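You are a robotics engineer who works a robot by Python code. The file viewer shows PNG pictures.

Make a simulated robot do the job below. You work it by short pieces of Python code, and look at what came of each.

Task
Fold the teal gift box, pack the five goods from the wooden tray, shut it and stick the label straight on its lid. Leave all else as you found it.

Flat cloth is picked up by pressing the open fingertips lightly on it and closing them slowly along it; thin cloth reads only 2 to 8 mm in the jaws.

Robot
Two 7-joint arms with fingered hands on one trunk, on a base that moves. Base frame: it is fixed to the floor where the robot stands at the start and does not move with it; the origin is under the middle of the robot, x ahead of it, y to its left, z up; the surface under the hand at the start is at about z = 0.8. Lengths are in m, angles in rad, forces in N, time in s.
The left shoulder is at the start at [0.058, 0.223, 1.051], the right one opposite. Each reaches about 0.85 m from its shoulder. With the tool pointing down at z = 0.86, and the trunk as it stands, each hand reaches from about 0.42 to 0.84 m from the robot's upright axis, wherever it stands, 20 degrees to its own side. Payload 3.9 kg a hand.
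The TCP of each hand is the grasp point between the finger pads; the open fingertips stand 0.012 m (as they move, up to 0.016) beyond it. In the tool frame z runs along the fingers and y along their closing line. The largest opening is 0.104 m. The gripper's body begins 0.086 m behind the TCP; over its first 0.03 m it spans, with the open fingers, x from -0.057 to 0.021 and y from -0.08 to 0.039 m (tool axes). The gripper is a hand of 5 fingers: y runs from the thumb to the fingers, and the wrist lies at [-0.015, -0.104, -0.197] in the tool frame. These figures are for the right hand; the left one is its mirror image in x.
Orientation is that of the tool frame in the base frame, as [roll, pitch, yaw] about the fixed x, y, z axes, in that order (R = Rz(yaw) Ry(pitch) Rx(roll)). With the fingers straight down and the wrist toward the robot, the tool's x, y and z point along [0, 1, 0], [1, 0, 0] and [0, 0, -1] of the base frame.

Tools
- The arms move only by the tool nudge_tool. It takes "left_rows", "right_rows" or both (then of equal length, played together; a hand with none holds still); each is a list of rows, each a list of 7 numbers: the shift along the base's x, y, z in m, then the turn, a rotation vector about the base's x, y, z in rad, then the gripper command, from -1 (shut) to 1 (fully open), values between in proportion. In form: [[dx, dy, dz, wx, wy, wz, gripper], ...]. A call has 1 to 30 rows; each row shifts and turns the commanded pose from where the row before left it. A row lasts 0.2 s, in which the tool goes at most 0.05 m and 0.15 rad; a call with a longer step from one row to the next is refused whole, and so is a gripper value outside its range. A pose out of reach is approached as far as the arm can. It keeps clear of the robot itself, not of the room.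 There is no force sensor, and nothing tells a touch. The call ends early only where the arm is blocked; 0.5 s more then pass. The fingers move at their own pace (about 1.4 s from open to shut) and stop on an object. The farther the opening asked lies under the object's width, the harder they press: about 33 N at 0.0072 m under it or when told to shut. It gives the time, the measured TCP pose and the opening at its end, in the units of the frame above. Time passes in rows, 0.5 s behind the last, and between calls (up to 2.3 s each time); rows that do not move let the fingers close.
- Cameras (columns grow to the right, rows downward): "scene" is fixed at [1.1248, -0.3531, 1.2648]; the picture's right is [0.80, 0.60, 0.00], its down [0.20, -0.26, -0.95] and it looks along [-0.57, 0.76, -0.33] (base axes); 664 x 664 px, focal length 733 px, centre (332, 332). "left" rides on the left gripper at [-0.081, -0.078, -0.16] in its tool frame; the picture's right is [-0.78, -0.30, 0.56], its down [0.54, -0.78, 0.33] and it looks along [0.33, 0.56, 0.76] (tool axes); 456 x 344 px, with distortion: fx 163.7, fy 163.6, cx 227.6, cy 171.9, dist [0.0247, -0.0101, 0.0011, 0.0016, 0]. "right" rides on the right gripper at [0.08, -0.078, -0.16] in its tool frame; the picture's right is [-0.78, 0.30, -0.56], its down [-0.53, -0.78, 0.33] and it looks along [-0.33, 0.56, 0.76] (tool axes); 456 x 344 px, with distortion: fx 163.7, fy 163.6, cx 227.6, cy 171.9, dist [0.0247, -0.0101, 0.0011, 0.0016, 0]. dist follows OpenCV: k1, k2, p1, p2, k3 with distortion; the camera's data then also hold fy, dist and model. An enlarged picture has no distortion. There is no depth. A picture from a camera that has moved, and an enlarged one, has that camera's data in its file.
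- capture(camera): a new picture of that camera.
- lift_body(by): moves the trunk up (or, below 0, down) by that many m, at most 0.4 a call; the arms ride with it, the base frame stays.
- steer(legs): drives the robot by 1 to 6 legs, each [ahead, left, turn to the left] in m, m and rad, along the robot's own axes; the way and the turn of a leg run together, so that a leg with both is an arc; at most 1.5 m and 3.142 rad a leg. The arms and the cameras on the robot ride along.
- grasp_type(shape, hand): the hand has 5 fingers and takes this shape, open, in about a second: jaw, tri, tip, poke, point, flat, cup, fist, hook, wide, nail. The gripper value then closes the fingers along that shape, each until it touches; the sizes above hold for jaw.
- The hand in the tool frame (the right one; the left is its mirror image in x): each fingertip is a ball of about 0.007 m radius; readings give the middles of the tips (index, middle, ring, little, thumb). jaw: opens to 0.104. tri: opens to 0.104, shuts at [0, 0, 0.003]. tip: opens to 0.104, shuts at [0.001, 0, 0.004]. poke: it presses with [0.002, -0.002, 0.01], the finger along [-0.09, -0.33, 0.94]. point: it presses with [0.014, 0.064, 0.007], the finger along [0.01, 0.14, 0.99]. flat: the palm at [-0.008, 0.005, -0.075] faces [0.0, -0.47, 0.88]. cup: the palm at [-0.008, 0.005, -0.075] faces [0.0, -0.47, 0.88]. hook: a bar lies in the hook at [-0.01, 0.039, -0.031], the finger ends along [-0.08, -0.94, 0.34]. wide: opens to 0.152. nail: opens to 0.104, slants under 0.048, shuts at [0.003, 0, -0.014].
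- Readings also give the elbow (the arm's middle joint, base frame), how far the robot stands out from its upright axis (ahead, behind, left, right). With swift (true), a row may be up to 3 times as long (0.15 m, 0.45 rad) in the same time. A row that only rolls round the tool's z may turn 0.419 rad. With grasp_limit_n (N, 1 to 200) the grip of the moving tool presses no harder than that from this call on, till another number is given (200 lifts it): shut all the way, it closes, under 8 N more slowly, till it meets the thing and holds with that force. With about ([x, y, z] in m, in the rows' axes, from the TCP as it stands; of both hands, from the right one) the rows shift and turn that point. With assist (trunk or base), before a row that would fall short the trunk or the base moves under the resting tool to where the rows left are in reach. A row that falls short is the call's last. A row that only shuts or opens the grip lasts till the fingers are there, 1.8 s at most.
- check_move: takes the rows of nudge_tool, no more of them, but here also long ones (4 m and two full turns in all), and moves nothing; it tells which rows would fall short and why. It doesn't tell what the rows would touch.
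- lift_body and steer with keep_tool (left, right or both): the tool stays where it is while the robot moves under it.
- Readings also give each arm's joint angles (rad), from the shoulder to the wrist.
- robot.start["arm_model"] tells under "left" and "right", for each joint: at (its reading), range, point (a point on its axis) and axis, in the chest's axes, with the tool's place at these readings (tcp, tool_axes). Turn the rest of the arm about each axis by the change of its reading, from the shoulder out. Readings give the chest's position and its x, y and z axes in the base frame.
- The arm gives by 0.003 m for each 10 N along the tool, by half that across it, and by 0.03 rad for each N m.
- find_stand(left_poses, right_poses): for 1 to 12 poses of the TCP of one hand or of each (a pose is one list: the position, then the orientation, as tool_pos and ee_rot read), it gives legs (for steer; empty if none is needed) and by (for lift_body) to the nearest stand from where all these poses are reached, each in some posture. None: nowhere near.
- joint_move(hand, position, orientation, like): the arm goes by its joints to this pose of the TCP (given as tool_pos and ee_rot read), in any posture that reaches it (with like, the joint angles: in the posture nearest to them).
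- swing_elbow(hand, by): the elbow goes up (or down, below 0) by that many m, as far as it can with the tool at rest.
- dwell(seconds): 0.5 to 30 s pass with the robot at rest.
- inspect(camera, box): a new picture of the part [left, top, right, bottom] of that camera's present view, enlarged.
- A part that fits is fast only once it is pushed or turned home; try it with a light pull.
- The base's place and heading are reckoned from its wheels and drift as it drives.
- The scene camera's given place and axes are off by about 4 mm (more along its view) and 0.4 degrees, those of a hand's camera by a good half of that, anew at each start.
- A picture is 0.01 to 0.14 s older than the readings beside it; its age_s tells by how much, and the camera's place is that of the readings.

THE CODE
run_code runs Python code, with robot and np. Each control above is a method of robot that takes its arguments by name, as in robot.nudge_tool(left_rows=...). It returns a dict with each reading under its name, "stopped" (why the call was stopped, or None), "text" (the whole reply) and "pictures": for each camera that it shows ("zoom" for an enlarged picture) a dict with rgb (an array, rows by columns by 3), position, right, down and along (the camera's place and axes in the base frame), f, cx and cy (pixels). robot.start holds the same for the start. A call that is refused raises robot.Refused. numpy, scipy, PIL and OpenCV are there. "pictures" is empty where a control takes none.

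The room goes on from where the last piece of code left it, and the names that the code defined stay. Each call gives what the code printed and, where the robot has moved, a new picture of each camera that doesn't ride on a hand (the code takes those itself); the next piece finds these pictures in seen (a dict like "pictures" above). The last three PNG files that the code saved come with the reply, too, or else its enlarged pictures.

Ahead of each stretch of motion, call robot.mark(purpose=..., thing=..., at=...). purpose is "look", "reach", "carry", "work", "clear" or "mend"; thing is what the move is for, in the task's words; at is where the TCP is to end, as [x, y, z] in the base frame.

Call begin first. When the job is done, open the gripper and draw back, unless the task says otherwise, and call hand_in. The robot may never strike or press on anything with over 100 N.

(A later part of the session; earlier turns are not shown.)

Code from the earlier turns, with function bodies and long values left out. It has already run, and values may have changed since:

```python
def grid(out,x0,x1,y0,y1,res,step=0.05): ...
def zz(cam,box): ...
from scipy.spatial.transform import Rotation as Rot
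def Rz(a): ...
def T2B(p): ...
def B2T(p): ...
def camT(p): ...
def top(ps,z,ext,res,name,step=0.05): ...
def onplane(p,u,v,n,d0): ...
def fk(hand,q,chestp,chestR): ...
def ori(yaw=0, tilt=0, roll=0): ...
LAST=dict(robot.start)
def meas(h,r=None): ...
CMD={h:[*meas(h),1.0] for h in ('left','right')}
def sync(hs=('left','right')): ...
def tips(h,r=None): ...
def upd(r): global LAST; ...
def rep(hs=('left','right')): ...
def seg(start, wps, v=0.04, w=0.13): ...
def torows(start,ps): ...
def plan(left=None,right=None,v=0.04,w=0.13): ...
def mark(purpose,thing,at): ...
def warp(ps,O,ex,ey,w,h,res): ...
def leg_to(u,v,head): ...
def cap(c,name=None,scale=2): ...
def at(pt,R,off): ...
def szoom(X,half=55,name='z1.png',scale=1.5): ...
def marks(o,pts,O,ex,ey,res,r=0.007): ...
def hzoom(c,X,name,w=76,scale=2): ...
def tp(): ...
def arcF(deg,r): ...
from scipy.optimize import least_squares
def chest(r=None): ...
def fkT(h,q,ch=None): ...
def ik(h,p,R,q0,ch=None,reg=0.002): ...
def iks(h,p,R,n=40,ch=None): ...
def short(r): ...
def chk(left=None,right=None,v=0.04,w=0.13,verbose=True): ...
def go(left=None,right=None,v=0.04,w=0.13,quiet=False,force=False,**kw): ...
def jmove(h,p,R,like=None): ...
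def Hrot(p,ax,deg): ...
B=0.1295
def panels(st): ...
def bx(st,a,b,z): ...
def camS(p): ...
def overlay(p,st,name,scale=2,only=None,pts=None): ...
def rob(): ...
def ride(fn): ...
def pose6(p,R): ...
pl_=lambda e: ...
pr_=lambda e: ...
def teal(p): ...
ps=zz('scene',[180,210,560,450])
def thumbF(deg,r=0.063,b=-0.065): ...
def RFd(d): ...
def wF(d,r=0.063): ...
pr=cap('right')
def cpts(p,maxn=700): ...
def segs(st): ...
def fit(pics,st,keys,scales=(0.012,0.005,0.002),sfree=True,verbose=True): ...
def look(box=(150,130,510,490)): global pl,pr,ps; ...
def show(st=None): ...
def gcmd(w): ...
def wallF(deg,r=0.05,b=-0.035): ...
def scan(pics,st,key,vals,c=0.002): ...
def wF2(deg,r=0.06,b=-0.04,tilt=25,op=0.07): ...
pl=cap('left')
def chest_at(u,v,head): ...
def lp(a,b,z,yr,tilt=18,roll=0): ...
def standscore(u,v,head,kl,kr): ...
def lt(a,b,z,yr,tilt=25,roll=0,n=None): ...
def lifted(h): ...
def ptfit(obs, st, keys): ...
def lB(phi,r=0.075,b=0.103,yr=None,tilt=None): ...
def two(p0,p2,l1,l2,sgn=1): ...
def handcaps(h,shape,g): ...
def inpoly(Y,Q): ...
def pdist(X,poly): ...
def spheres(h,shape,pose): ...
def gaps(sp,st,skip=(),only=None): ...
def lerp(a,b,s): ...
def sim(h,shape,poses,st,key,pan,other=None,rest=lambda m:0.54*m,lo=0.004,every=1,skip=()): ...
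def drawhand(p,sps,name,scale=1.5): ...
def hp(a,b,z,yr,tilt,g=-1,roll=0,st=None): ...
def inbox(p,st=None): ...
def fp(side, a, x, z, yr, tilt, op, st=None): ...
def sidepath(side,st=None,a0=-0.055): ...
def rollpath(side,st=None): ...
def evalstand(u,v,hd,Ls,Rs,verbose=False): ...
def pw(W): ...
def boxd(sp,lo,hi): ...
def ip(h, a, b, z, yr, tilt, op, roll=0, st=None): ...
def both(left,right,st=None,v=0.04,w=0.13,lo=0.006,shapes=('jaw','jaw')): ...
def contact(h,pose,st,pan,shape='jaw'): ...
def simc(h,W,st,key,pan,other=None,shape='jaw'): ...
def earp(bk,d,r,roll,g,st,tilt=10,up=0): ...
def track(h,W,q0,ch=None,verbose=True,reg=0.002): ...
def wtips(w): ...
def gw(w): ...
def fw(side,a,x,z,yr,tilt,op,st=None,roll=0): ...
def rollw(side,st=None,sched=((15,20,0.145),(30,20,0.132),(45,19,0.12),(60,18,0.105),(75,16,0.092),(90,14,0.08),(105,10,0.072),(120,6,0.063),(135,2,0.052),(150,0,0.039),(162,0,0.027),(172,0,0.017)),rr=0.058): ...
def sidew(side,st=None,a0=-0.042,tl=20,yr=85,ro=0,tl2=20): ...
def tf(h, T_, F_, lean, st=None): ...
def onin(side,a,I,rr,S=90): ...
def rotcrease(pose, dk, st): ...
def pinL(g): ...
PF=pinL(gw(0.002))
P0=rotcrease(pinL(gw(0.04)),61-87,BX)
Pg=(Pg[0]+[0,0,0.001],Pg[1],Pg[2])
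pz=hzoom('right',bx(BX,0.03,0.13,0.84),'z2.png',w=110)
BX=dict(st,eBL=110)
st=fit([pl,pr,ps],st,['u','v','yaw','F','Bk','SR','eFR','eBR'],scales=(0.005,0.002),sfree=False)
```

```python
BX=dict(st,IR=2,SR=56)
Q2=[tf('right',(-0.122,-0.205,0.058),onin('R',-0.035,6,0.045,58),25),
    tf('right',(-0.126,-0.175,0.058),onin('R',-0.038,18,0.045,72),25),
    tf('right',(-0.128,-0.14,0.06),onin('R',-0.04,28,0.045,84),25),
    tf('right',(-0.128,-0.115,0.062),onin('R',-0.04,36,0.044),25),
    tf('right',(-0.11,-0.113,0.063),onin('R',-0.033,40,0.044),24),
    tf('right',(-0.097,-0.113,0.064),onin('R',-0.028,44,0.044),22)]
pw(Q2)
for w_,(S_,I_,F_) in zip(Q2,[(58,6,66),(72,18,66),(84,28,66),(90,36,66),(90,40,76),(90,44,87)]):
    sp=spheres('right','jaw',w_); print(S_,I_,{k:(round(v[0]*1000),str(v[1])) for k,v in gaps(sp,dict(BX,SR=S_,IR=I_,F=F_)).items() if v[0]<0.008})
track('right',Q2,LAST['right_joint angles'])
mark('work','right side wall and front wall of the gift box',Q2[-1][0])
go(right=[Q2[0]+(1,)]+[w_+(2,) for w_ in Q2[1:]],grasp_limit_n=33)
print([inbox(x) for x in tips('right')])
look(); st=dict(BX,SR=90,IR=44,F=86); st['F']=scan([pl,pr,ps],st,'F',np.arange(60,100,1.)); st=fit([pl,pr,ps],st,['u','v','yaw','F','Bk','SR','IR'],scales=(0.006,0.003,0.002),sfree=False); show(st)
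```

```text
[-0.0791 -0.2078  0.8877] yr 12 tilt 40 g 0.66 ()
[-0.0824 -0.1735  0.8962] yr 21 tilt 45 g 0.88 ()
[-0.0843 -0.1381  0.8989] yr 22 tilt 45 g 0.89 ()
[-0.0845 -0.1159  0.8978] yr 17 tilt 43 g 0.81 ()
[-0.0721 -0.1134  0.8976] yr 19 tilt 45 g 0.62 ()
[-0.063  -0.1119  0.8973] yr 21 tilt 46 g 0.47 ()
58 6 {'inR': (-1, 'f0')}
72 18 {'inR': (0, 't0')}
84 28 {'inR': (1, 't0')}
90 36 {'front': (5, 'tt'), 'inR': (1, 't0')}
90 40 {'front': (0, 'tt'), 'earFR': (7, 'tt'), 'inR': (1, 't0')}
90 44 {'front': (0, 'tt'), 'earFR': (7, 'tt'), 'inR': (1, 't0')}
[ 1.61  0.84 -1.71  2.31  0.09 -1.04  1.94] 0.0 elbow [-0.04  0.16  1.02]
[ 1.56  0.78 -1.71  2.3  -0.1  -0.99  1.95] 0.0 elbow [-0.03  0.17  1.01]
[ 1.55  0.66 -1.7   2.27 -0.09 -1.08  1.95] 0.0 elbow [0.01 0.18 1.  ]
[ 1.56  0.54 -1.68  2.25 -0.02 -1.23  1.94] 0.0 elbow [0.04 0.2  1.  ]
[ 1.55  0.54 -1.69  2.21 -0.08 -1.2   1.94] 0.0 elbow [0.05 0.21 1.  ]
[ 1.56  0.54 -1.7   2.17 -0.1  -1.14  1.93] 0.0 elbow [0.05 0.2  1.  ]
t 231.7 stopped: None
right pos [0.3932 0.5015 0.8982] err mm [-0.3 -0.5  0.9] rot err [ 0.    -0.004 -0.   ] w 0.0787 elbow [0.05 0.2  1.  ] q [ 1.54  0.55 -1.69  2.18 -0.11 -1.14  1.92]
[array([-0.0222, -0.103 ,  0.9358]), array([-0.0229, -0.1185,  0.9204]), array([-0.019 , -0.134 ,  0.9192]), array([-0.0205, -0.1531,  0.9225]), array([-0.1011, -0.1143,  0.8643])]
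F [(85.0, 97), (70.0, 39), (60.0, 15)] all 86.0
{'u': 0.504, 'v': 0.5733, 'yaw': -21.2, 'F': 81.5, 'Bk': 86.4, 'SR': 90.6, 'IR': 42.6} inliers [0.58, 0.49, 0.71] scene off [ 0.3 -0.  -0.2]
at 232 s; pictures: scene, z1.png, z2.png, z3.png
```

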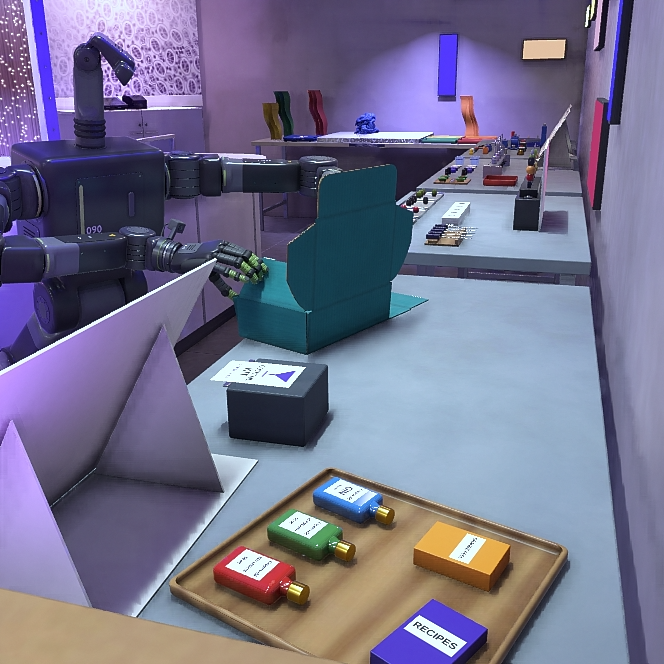

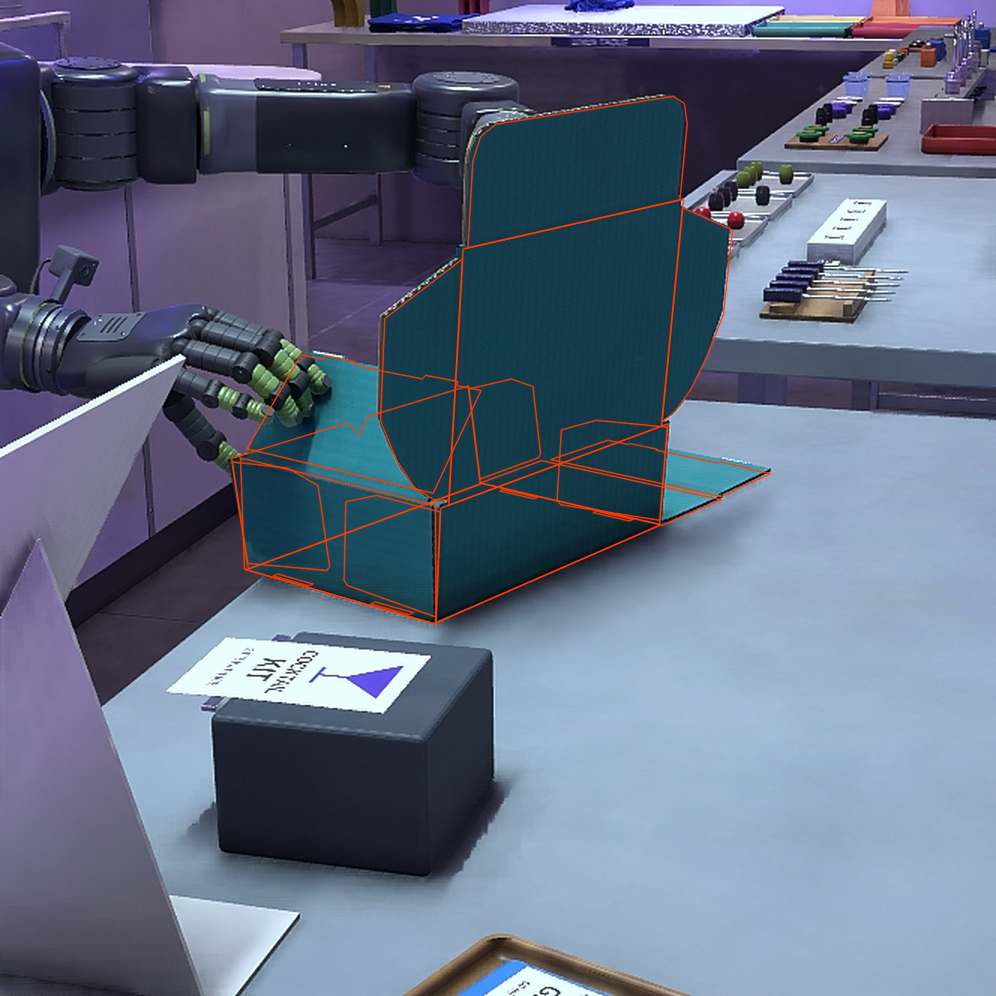

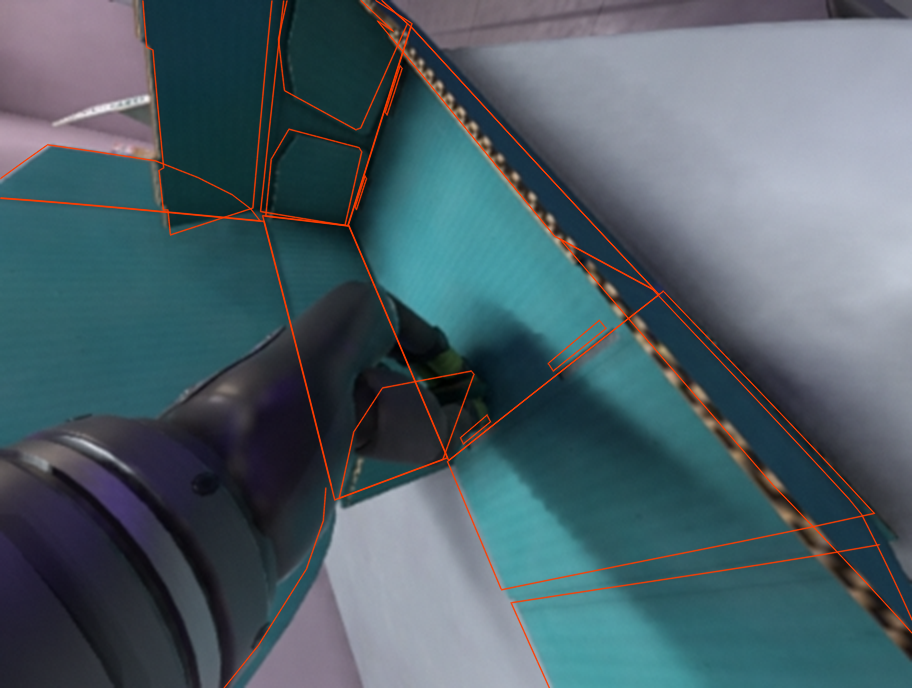

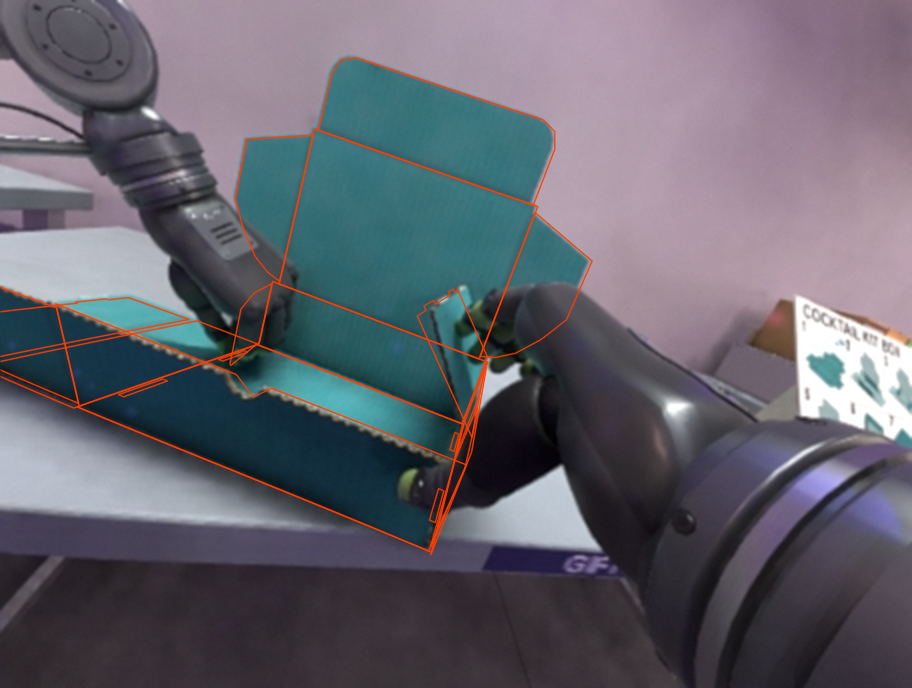

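```python
BX=dict(st)
Q2b=[tf('right',(-0.095,-0.113,0.063),onin('R',-0.025,56,0.047),18),tf('right',(-0.095,-0.114,0.06),onin('R',-0.022,70,0.05),12),tf('right',(-0.095,-0.115,0.057),onin('R',-0.02,84,0.052),6),tf('right',(-0.095,-0.116,0.052),onin('R',-0.02,97,0.054),0)]
mark('work','right inner wall of the gift box',Q2b[-1][0])
go(right=[w_+(2,) for w_ in Q2b]); rep(['left'])
print([inbox(x) for x in tips('right')])
look(); st=dict(BX,SR=90,IR=95,F=86); st['IR']=scan([pl,pr,ps],st,'IR',np.arange(60,120,1.)); st=fit([pl,pr,ps],st,['u','v','yaw','F','Bk','SR','IR'],scales=(0.005,0.002),sfree=False); show(st)
hzoom('left',bx(BX,0.0,-0.12,0.845),'z1.png',w=110)
```

```text
t 234.7 stopped: None
right pos [0.4151 0.5043 0.8767] err mm [-1.3 -0.   2.6] rot err [ 0.002 -0.004  0.005] w 0.0825 elbow [0.08 0.23 1.12] q [ 1.96  0.41 -1.92  1.96  0.55 -0.81  1.53]
t 234.7 stopped: None
left pos [0.5698 0.6669 0.8176] err mm [0.4 0.6 7. ] rot err [-0.013 -0.007  0.003] w 0.0 elbow [0.37 1.02 1.04] q [ 1.66  1.03 -1.57  1.62  1.67 -0.89 -1.05]
[array([-0.0217, -0.071 ,  0.8903]), array([-0.0135, -0.0851,  0.8895]), array([-0.0075, -0.1008,  0.8934]), array([-0.0037, -0.1164,  0.9058]), array([-0.0944, -0.1158,  0.8561])]
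IR [(99.0, 23), (96.0, 24), (101.0, 13)] all 98.0
{'u': 0.5065, 'v': 0.574, 'yaw': -20.2, 'F': 90.0, 'Bk': 86.4, 'SR': 87.3, 'IR': 101.8} inliers [0.54, 0.61, 0.67] scene off [ 0.2  0.  -0. ]
at 235 s; pictures: scene, z2.png, z3.png, z1.png
```

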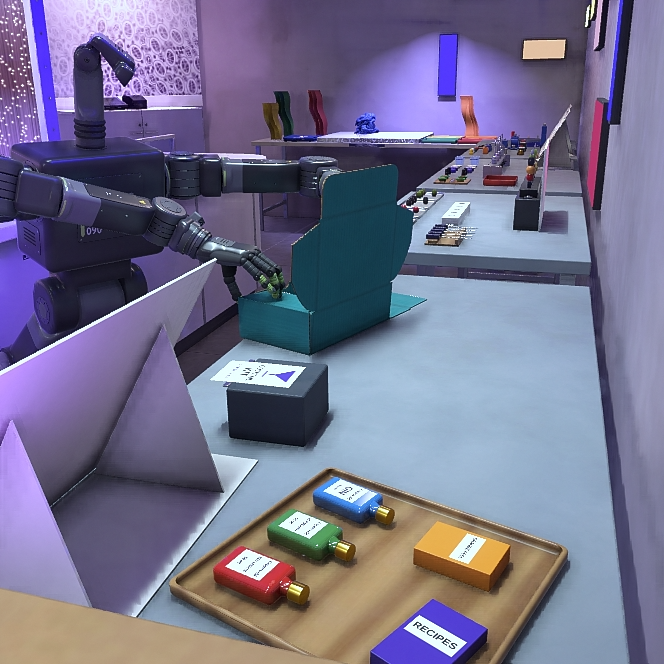

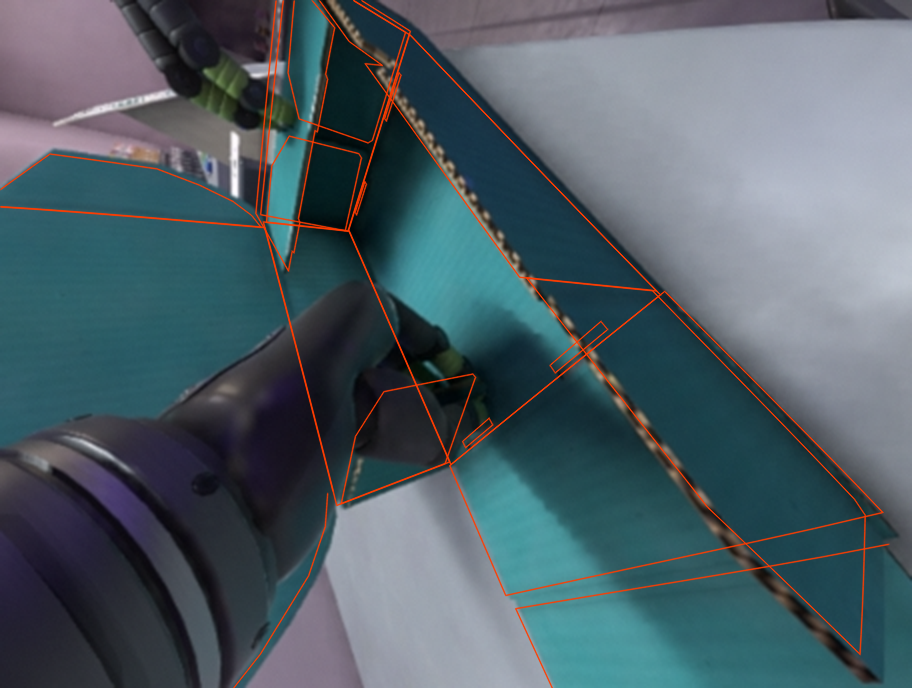

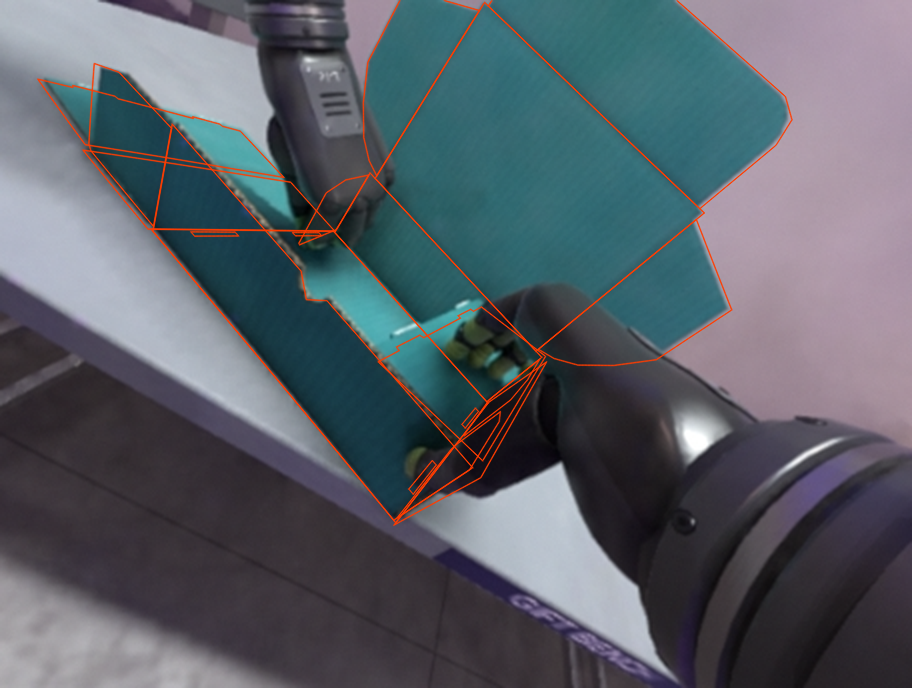

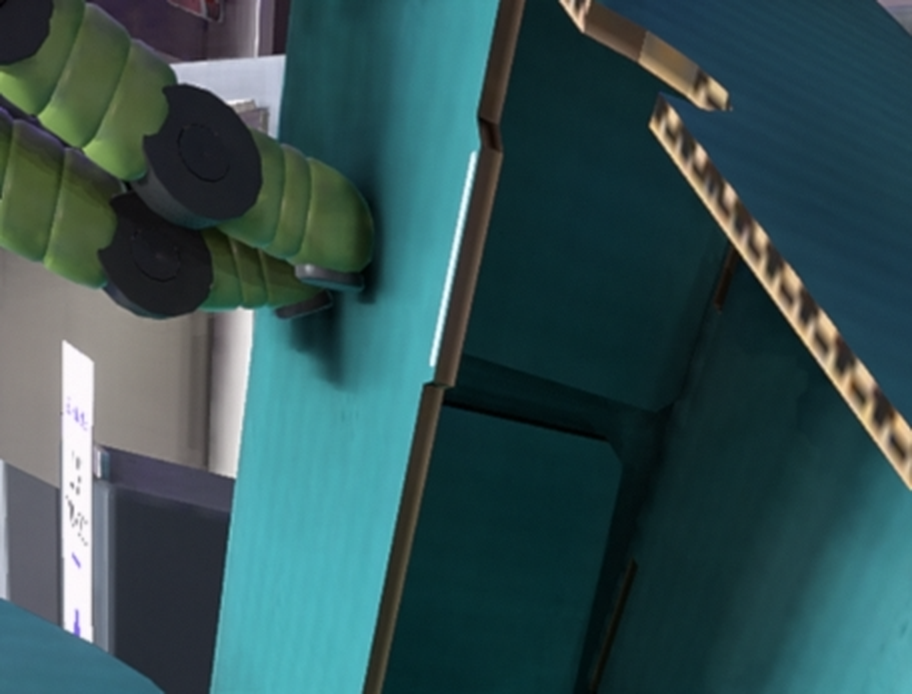

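```python
BX=dict(st,IR=98,SR=88)
Q3=[tf('right',(-0.097,-0.14,0.052),onin('R',-0.022,99,0.053),0),tf('right',(-0.08,-0.149,0.053),onin('R',-0.02,99,0.052),0),tf('right',(-0.048,-0.147,0.055),onin('R',-0.018,99,0.051),0),tf('right',(-0.012,-0.143,0.057),onin('R',-0.017,101,0.051),0)]
def rollj(side,sched,rr=0.053,st=None):
    return [fp(side,0,*( (lambda t:(abs(t[1])-B,t[2]))(onin(side,0,I_,rr)) ),-90,tl,op,st) for I_,tl,op in sched]
R2=rollj('R',((112,14,0.055),(124,9,0.049),(136,5,0.041),(148,2,0.032)))
for w_,I_ in zip(Q3+R2,[99,99,99,101,112,124,136,148]):
    sp=spheres('right','jaw',w_); print(I_,{k:(round(v[0]*1000),str(v[1])) for k,v in gaps(sp,dict(BX,SR=90,IR=I_,F=86)).items() if v[0]<0.012})
Wd=seg(tuple(CMD['right']),Q3+R2,0.03,0.13); Q=track('right',Wd,LAST['right_joint angles'],verbose=False); print(Q[::2].round(2))
```

```text
99 {'front': (6, 'tt'), 'earFR': (6, 'tt'), 'outR': (6, 'tt'), 'inR': (-2, 't1')}
99 {'earFR': (12, 'tt'), 'outR': (10, 'tt'), 'inR': (-2, 't1')}
99 {'earFR': (10, 'tt'), 'outR': (8, 'tt'), 'inR': (-2, 't1')}
101 {'earFR': (5, 'tt'), 'outR': (4, 'tt'), 'inR': (0, 't1')}
112 {'earFR': (2, 'tt'), 'outR': (0, 'tt'), 'inR': (0, 't1')}
124 {'earFR': (0, 'tt'), 'earBR': (12, 'tt'), 'outR': (-1, 'tt'), 'inR': (0, 't1')}
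136 {'earFR': (-2, 'tt'), 'earBR': (11, 'tt'), 'outR': (-3, 'tt'), 'inR': (0, 't1')}
148 {'earFR': (-3, 'tt'), 'earBR': (10, 'tt'), 'outR': (-5, 'tt'), 'inR': (0, 't1')}
[[ 2.01  0.42 -1.98  1.91  0.65 -0.64  1.41]
 [ 2.14  0.39 -2.16  1.81  0.84 -0.29  1.21]
 [ 2.25  0.29 -2.38  1.69  0.87  0.07  1.2 ]
 [ 2.24  0.22 -2.49  1.52  0.78  0.38  1.25]
 [ 2.18  0.14 -2.54  1.28  0.61  0.71  1.33]
 [ 2.07  0.05 -2.54  0.97  0.49  1.04  1.36]
 [ 2.1  -0.02 -2.53  0.97  0.29  0.97  1.51]
 [ 2.1  -0.06 -2.53  0.95  0.16  0.96  1.61]]
at 235 s; pictures: none, as the robot has not moved
```

```python
Q3=[tf('right',(-0.097,-0.14,0.062),onin('R',-0.022,99,0.053),0),tf('right',(-0.08,-0.149,0.067),onin('R',-0.02,99,0.052),0),tf('right',(-0.048,-0.147,0.068),onin('R',-0.018,99,0.051),0),tf('right',(-0.012,-0.143,0.067),onin('R',-0.017,101,0.051),0)]
R2=rollj('R',((112,8,0.055),(124,5,0.049),(136,2,0.043),(148,0,0.035)))
pw(Q3)
def elbow_ik(h,pose,ze,q0):
    ch=chest()
    def f(q):
        a,Ra,J=fkT(h,q,ch); return np.r_[a-pose[0],0.2*Rot.from_matrix(Ra@pose[1].T).as_rotvec(),J[3][2]-ze,0.001*(q-q0)]
    return least_squares(f,np.array(q0,float)).x
Wd=seg(tuple(CMD['right']),Q3+R2,0.03,0.13)
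for ze in (1.12,1.02,0.95):
    q0=elbow_ik('right',CMD['right'],ze,np.array(LAST['right_joint angles'])); print(ze,q0.round(2)); Q=track('right',Wd,q0,verbose=False); print(Q[::3].round(2),Q[-1].round(2))
```

```text
[-0.0578 -0.1078  0.8783] yr 40 tilt 13 g 0.72 ()
[-0.0478 -0.1124  0.8809] yr 49 tilt 10 g 0.62 ()
[-0.0304 -0.1113  0.8814] yr 64 tilt 12 g 0.28 ()
[-0.0114 -0.1081  0.88  ] yr 89 tilt 13 g 0.10 ()
1.12 [ 1.98  0.39 -1.96  1.95  0.55 -0.8   1.56]
[[ 2.04  0.39 -2.    1.91  0.68 -0.67  1.45]
 [ 2.27  0.28 -2.27  1.75  1.32 -0.25  0.88]
 [ 1.95  0.41 -1.87  1.55  1.91 -0.53 -0.16]
 [ 1.75  0.34 -1.6   1.25  2.17 -0.87 -0.78]
 [ 1.73  0.18 -1.56  0.97  2.23 -1.14 -1.08]
 [ 1.75  0.14 -1.64  0.94  2.16 -1.16 -1.03]] [ 1.75  0.14 -1.64  0.94  2.16 -1.16 -1.03]
1.02 [ 1.63  0.45 -1.56  1.95  0.58 -0.99  1.18]
[[ 1.67  0.46 -1.57  1.91  0.72 -0.92  1.05]
 [ 1.75  0.47 -1.6   1.75  1.2  -0.78  0.54]
 [ 1.68  0.44 -1.49  1.55  1.6  -0.78 -0.08]
 [ 1.59  0.33 -1.33  1.25  1.91 -1.01 -0.69]
 [ 1.62  0.17 -1.31  0.97  1.98 -1.25 -1.01]
 [ 1.64  0.13 -1.38  0.94  1.91 -1.27 -0.98]] [ 1.64  0.13 -1.38  0.94  1.91 -1.27 -0.98]
0.95 [ 1.38  0.41 -1.28  1.95  0.54 -1.12  0.94]
[[ 1.42  0.43 -1.28  1.91  0.69 -1.08  0.83]
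 [ 1.5   0.44 -1.27  1.75  1.09 -1.01  0.41]
 [ 1.49  0.4  -1.21  1.55  1.42 -0.98 -0.1 ]
 [ 1.47  0.28 -1.11  1.25  1.71 -1.14 -0.66]
 [ 1.53  0.13 -1.11  0.97  1.79 -1.34 -0.98]
 [ 1.55  0.1  -1.18  0.94  1.72 -1.36 -0.95]] [ 1.55  0.1  -1.18  0.94  1.72 -1.36 -0.95]
at 235 s; pictures: none, as the robot has not moved
```

```python
mark('work','right inner wall of the gift box',R2[-1][0])
r=upd(robot.swing_elbow(hand='right',by=-0.10)); rep(['right'])
go(right=Q3+R2,v=0.03); rep(['left'])
print([inbox(x) for x in tips('right')])
look(); st=dict(BX,SR=90,IR=145,F=86); st['IR']=scan([pl,pr,ps],st,'IR',np.arange(100,180,1.)); st=fit([pl,pr,ps],st,['u','v','yaw','F','Bk','SR','IR'],scales=(0.005,0.002),sfree=False); show(st)
hzoom('left',bx(BX,0.0,-0.12,0.835),'z2.png',w=110)
```

```text
t 236.4 stopped: None
right pos [0.4173 0.5054 0.8766] err mm [0.9 1.1 2.5] rot err [ 0.    -0.007  0.006] w 0.0589 elbow [0.07 0.22 1.03] q [ 1.65  0.46 -1.58  1.96  0.57 -0.97  1.19]
t 240.1 stopped: None
right pos [0.4562 0.4669 0.8522] err mm [-1.2 -5.6  5.3] rot err [-0.005  0.001 -0.   ] w 0.0272 elbow [0.14 0.29 1.03] q [ 1.68  0.15 -1.45  0.95  1.99 -1.25 -0.99]
t 240.1 stopped: None
left pos [0.5719 0.6688 0.8183] err mm [2.6 2.5 7.7] rot err [-0.008 -0.009  0.008] w 0.0 elbow [0.37 1.02 1.04] q [ 1.68  1.03 -1.59  1.62  1.67 -0.89 -1.05]
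[array([-0.0158, -0.1041,  0.8497]), array([ 0.001 , -0.1032,  0.851 ]), array([ 0.0172, -0.0996,  0.8522]), array([ 0.0317, -0.0958,  0.8644]), array([-0.0115, -0.133 ,  0.8519])]
IR [(108.0, 9), (105.0, 10), (170.0, 7)] all 106.0
{'u': 0.5108, 'v': 0.5706, 'yaw': -19.2, 'F': 83.5, 'Bk': 86.9, 'SR': 100.0, 'IR': 92.3} inliers [0.5, 0.57, 0.48] scene off [ 0.2 -0.  -0.1]
at 241 s; pictures: scene, z1.png, z3.png, z2.png
```

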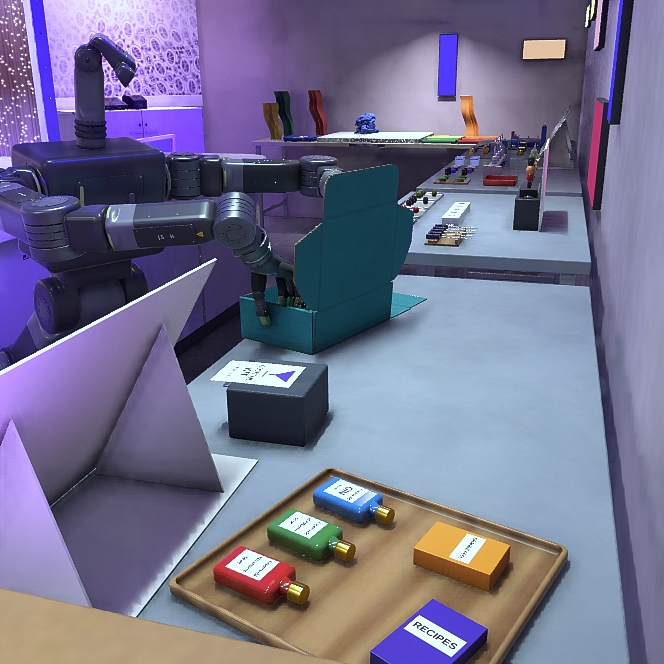

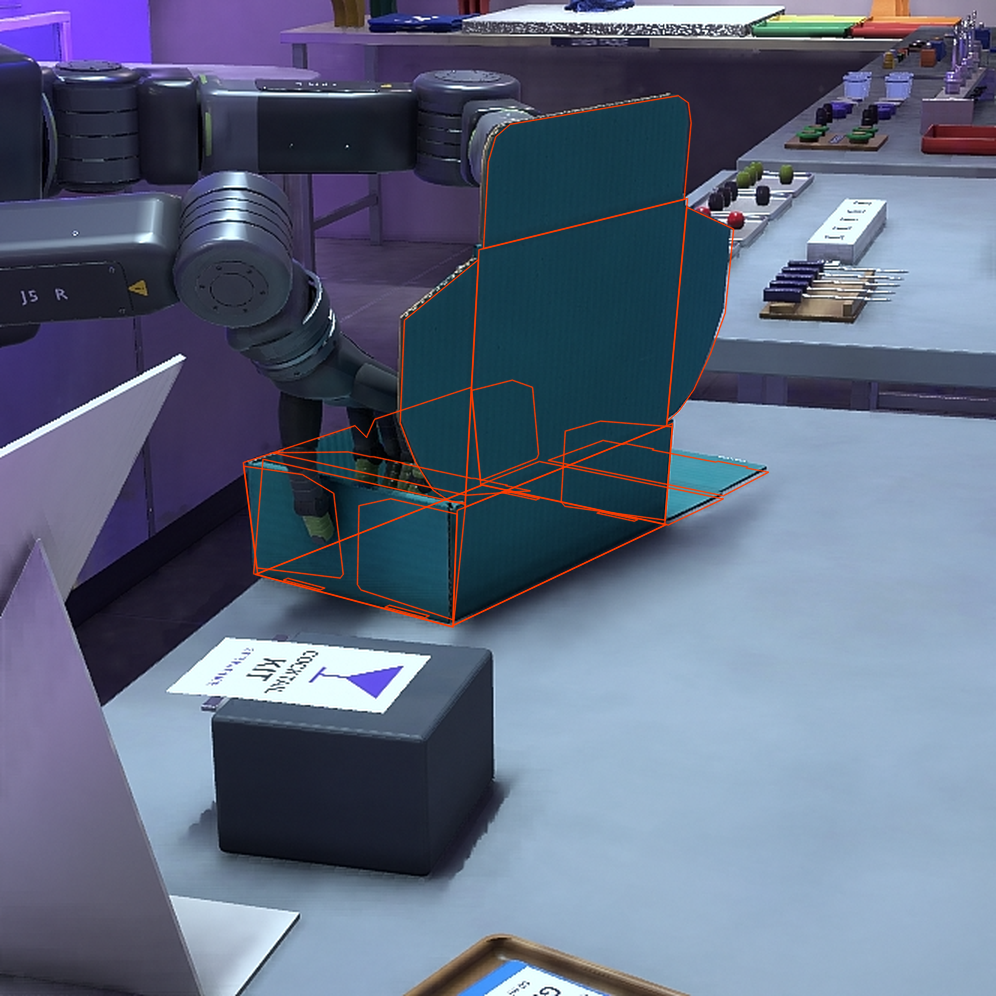

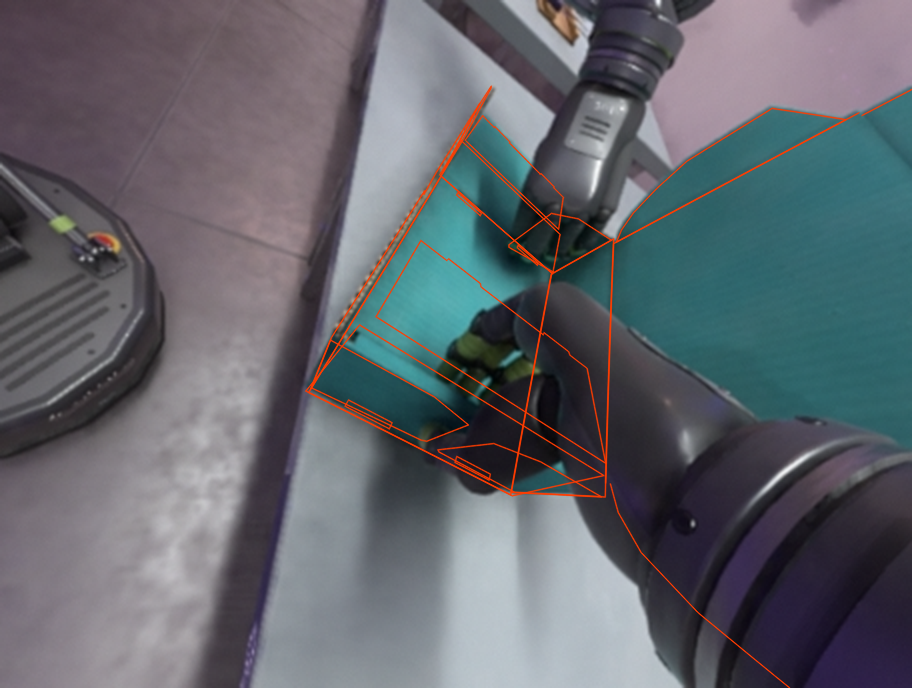

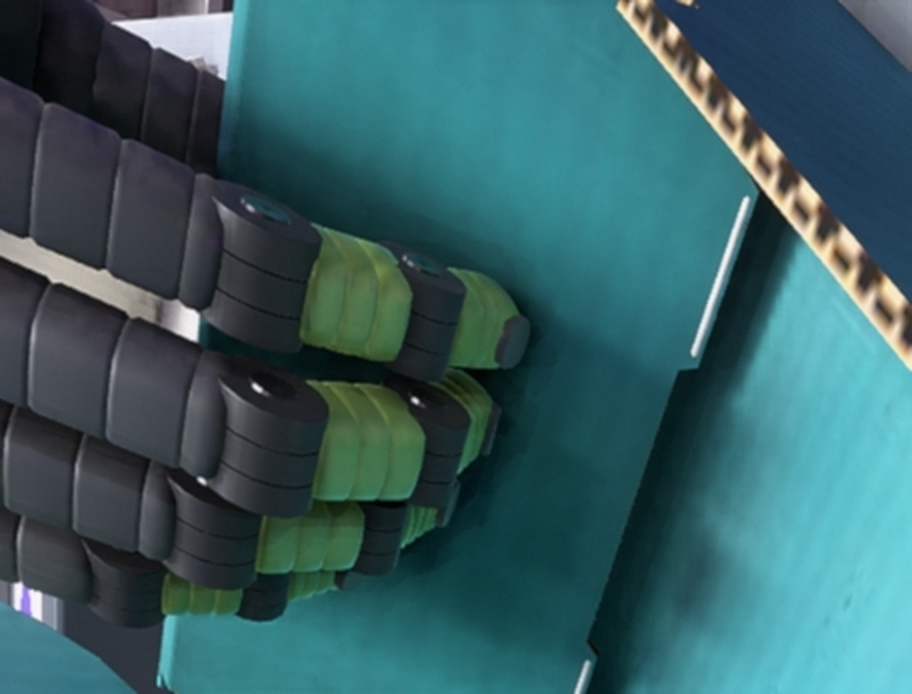

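```python
st=dict(st,SR=90,IR=160); st=fit([pl,pr,ps],st,['u','v','yaw','F','Bk','SR','IR'],scales=(0.003,0.002),sfree=False)
BX=dict(st); print([inbox(x) for x in tips('right')],LAST['right_fingertips'])
pz=hzoom('right',bx(BX,-0.06,-0.125,0.86),'z1.png',w=110); overlay(pz,st,'z1.png',2,only=['outR','inR','front'])
pz=hzoom('left',bx(BX,0.04,-0.11,0.83),'z2.png',w=110); overlay(pz,st,'z2.png',2,only=['inR','slotR1','slotR-1','base'])
pz=szoom(bx(BX,0.0,-0.13,0.85),half=55,name='z3.png')
```

```text
{'u': 0.5109, 'v': 0.5705, 'yaw': -19.2, 'F': 83.2, 'Bk': 86.9, 'SR': 104.2, 'IR': 145.2} inliers [0.5, 0.57, 0.49] scene off [ 0.2 -0.  -0.1]
[array([-0.0229, -0.1019,  0.8497]), array([-0.0061, -0.1013,  0.851 ]), array([ 0.0102, -0.098 ,  0.8522]), array([ 0.0247, -0.0945,  0.8644]), array([-0.0191, -0.1309,  0.8519])] [[0.0056, 0.0138, 0.0024], [-0.0112, 0.0147, 0.0011], [-0.0274, 0.0183, -0.0001], [-0.0419, 0.022, -0.0123], [0.0013, -0.0151, 0.0004]]
at 241 s; pictures: z1.png, z2.png, z3.png
```

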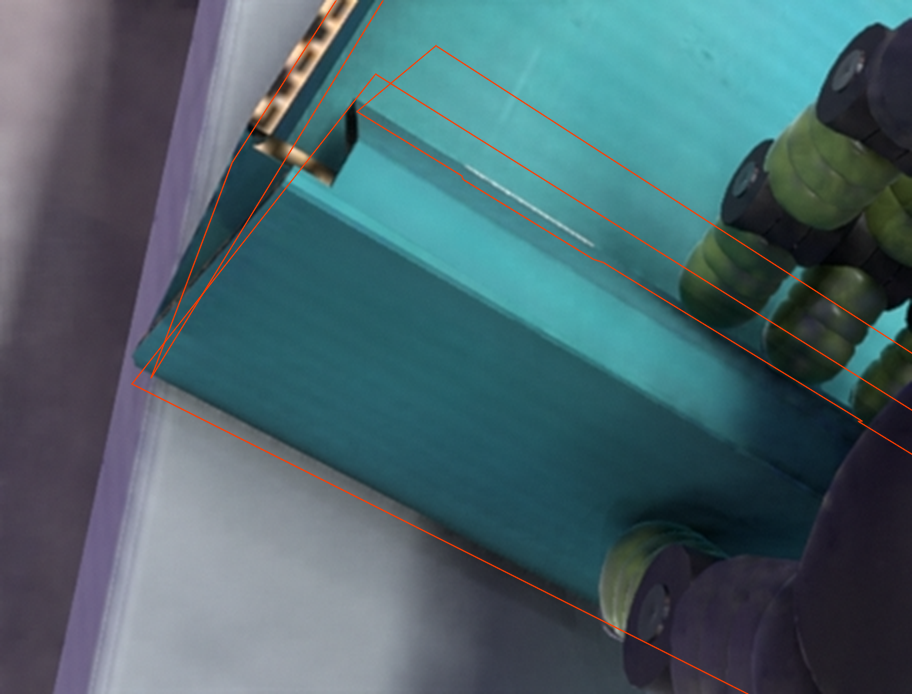

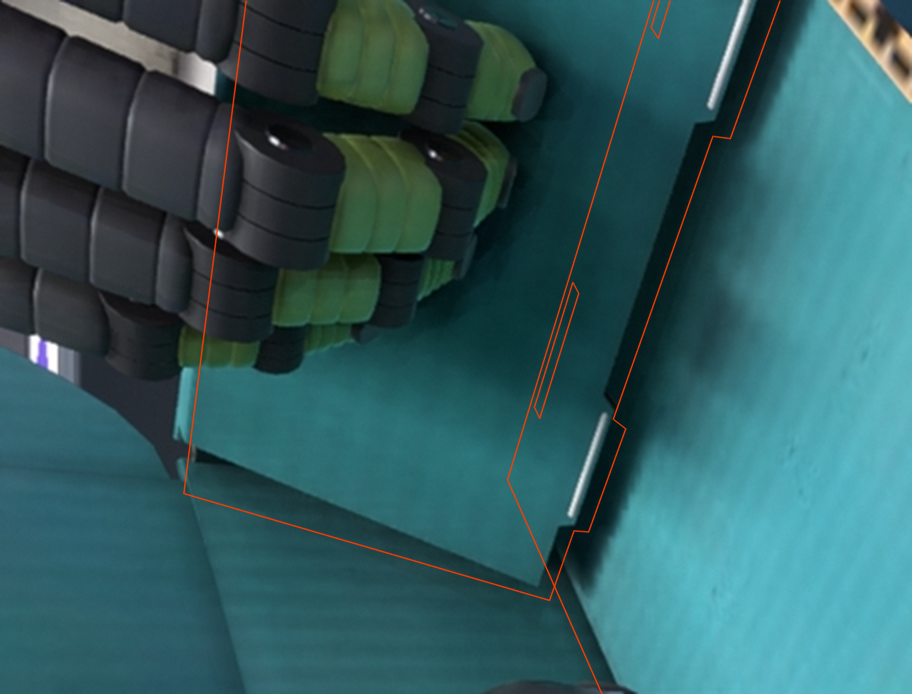

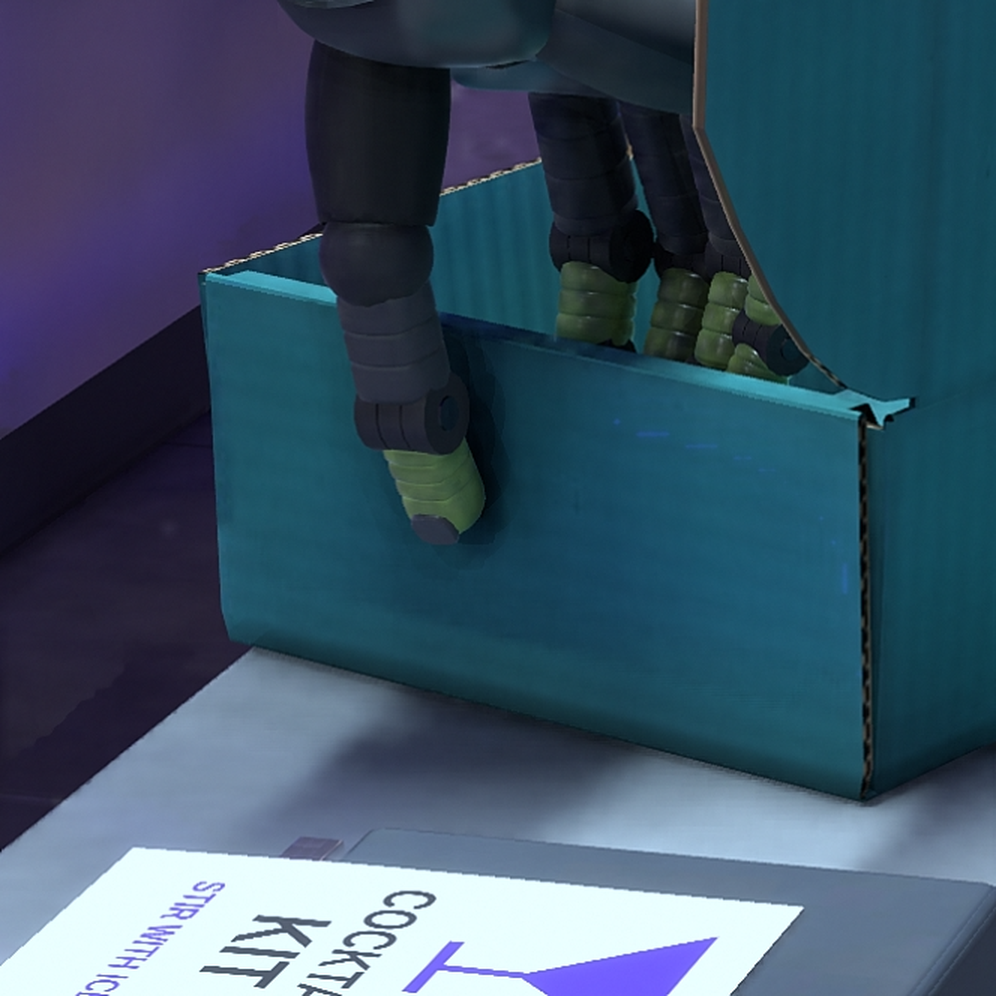

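```python
BX.update(SR=90,IR=156)
pm,Rm=meas('right'); q_=inbox(pm); print(q_)
W=[hp(q_[0]+0.004,q_[1]-0.001,0.842,90,0,gcmd(0.022))+(1,),hp(q_[0]+0.004,q_[1]-0.002,0.832,90,0,gcmd(0.012))+(2,),(None,None,-1,3)]
pL,RL=meas('left')
mark('work','right inner wall of the gift box (tabs into slots)',W[1][0])
go(left=[(pL+[0,0,0.003],None,gw(0.02),2),(pL+[0,0,0.012],None,gw(0.03),2)],right=W)
print([inbox(x) for x in tips('right')])
look(); st=dict(BX,IR=178); st=fit([pl,pr,ps],st,['u','v','yaw','F','Bk'],scales=(0.004,0.002),sfree=False); overlay(pr,st,'z3.png')
pz=hzoom('left',bx(st,0.0,-0.12,0.83),'z2.png',w=110)
pz=hzoom('right',bx(st,-0.06,-0.125,0.86),'z1.png',w=110)
```

```text
[-0.0176 -0.1158  0.8522]
t 243.2 stopped: None
left pos [0.572  0.6679 0.8323] err mm [ 0.1 -0.9  2. ] rot err [-0.     0.    -0.002] w 0.0314 elbow [0.37 1.02 1.05] q [ 1.7   1.02 -1.57  1.61  1.7  -0.93 -1.06]
right pos [0.4597 0.4656 0.844 ] err mm [ 0.4  1.8 12. ] rot err [ 0.006 -0.009  0.01 ] w 0.0221 elbow [0.14 0.3  1.03] q [ 1.66  0.14 -1.44  0.91  1.99 -1.25 -1.05]
[array([-0.0192, -0.1005,  0.8417]), array([-0.0022, -0.099 ,  0.8423]), array([ 0.015 , -0.0996,  0.8437]), array([ 0.0277, -0.0997,  0.8562]), array([-0.0149, -0.1281,  0.8436])]
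{'u': 0.5142, 'v': 0.5759, 'yaw': -19.8, 'F': 83.5, 'Bk': 86.4} inliers [0.49, 0.59, 0.59] scene off [ 0.2  0.  -0.1]
at 243 s; pictures: scene, z3.png, z2.png, z1.png
```

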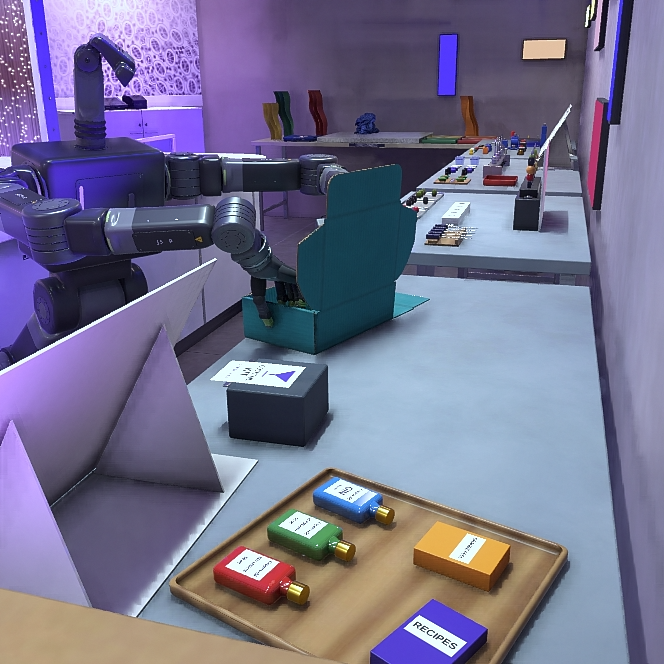

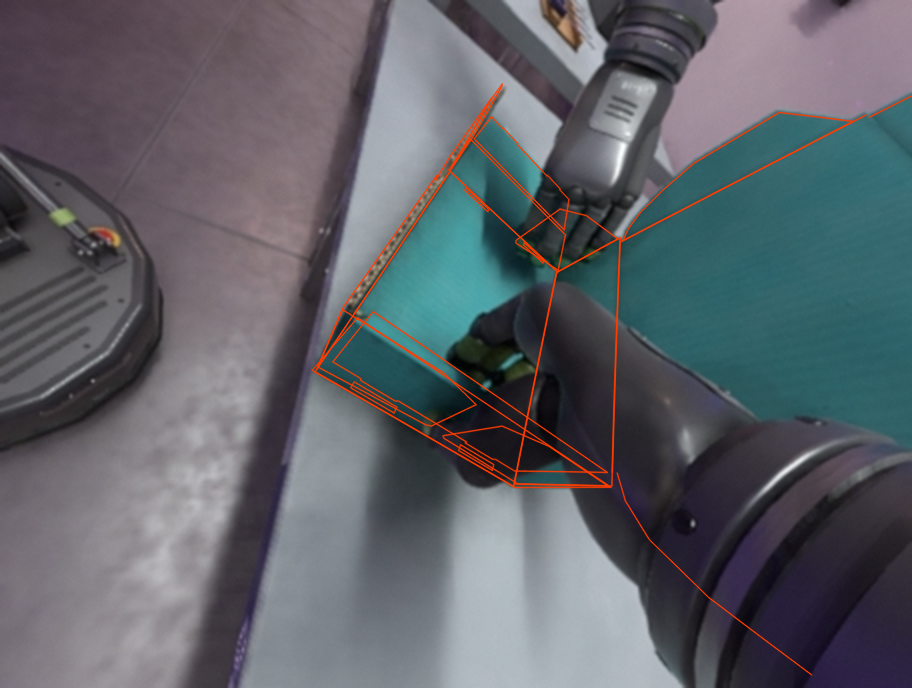

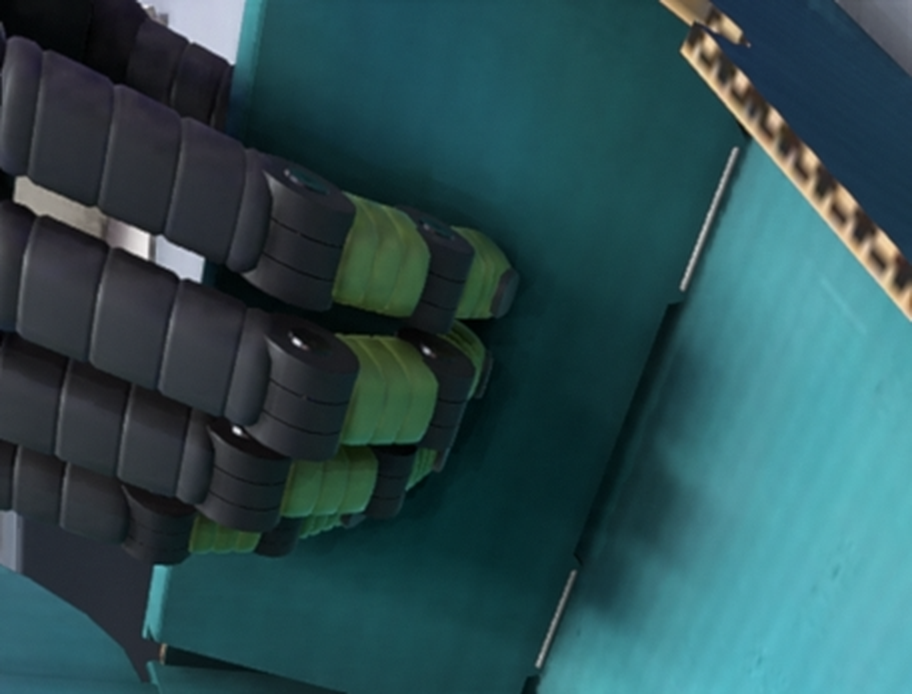

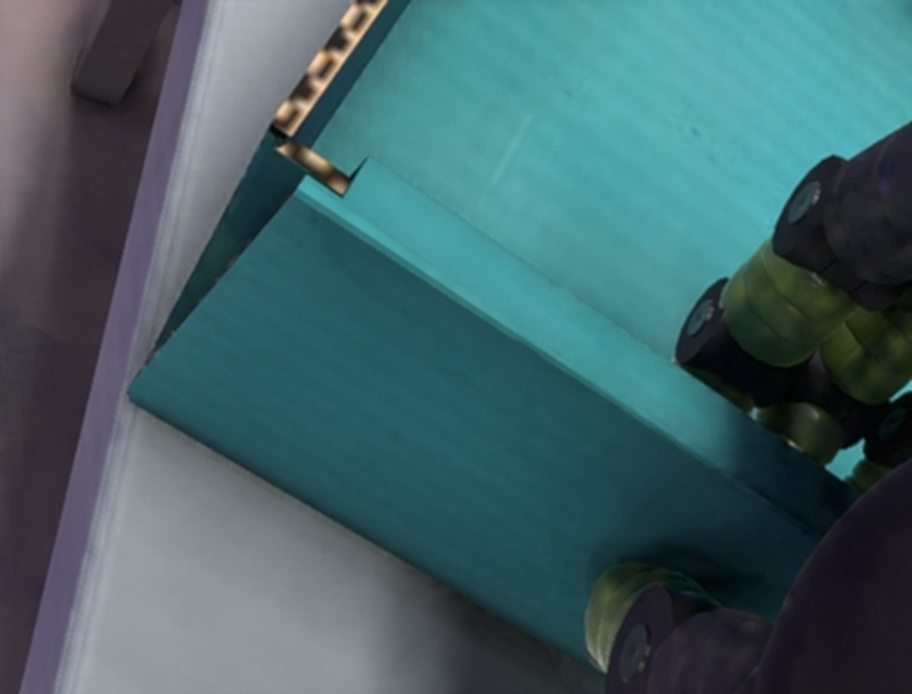

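```python
BX=dict(st,IR=165)
go(right=[(CMD['right'][0]+[0,0,0.012],None,-1,2),(None,None,-1,3)])
print([inbox(x) for x in tips('right')])
pz=hzoom('left',bx(BX,0.0,-0.12,0.83),'z2.png',w=110)
pz=hzoom('right',bx(BX,-0.06,-0.125,0.86),'z1.png',w=110)
```

```text
t 244.9 stopped: None
right pos [0.4608 0.4638 0.8468] err mm [ 1.5 -0.   2.8] rot err [-0.     0.001  0.001] w 0.011 elbow [0.14 0.3  1.03] q [ 1.66  0.14 -1.44  0.92  1.98 -1.26 -1.03]
[array([-0.0236, -0.1126,  0.8441]), array([-0.0022, -0.1127,  0.8436]), array([ 0.0147, -0.1111,  0.8487]), array([ 0.0299, -0.112 ,  0.859 ]), array([-0.0167, -0.1312,  0.8459])]
at 245 s; pictures: scene, z2.png, z1.png
```

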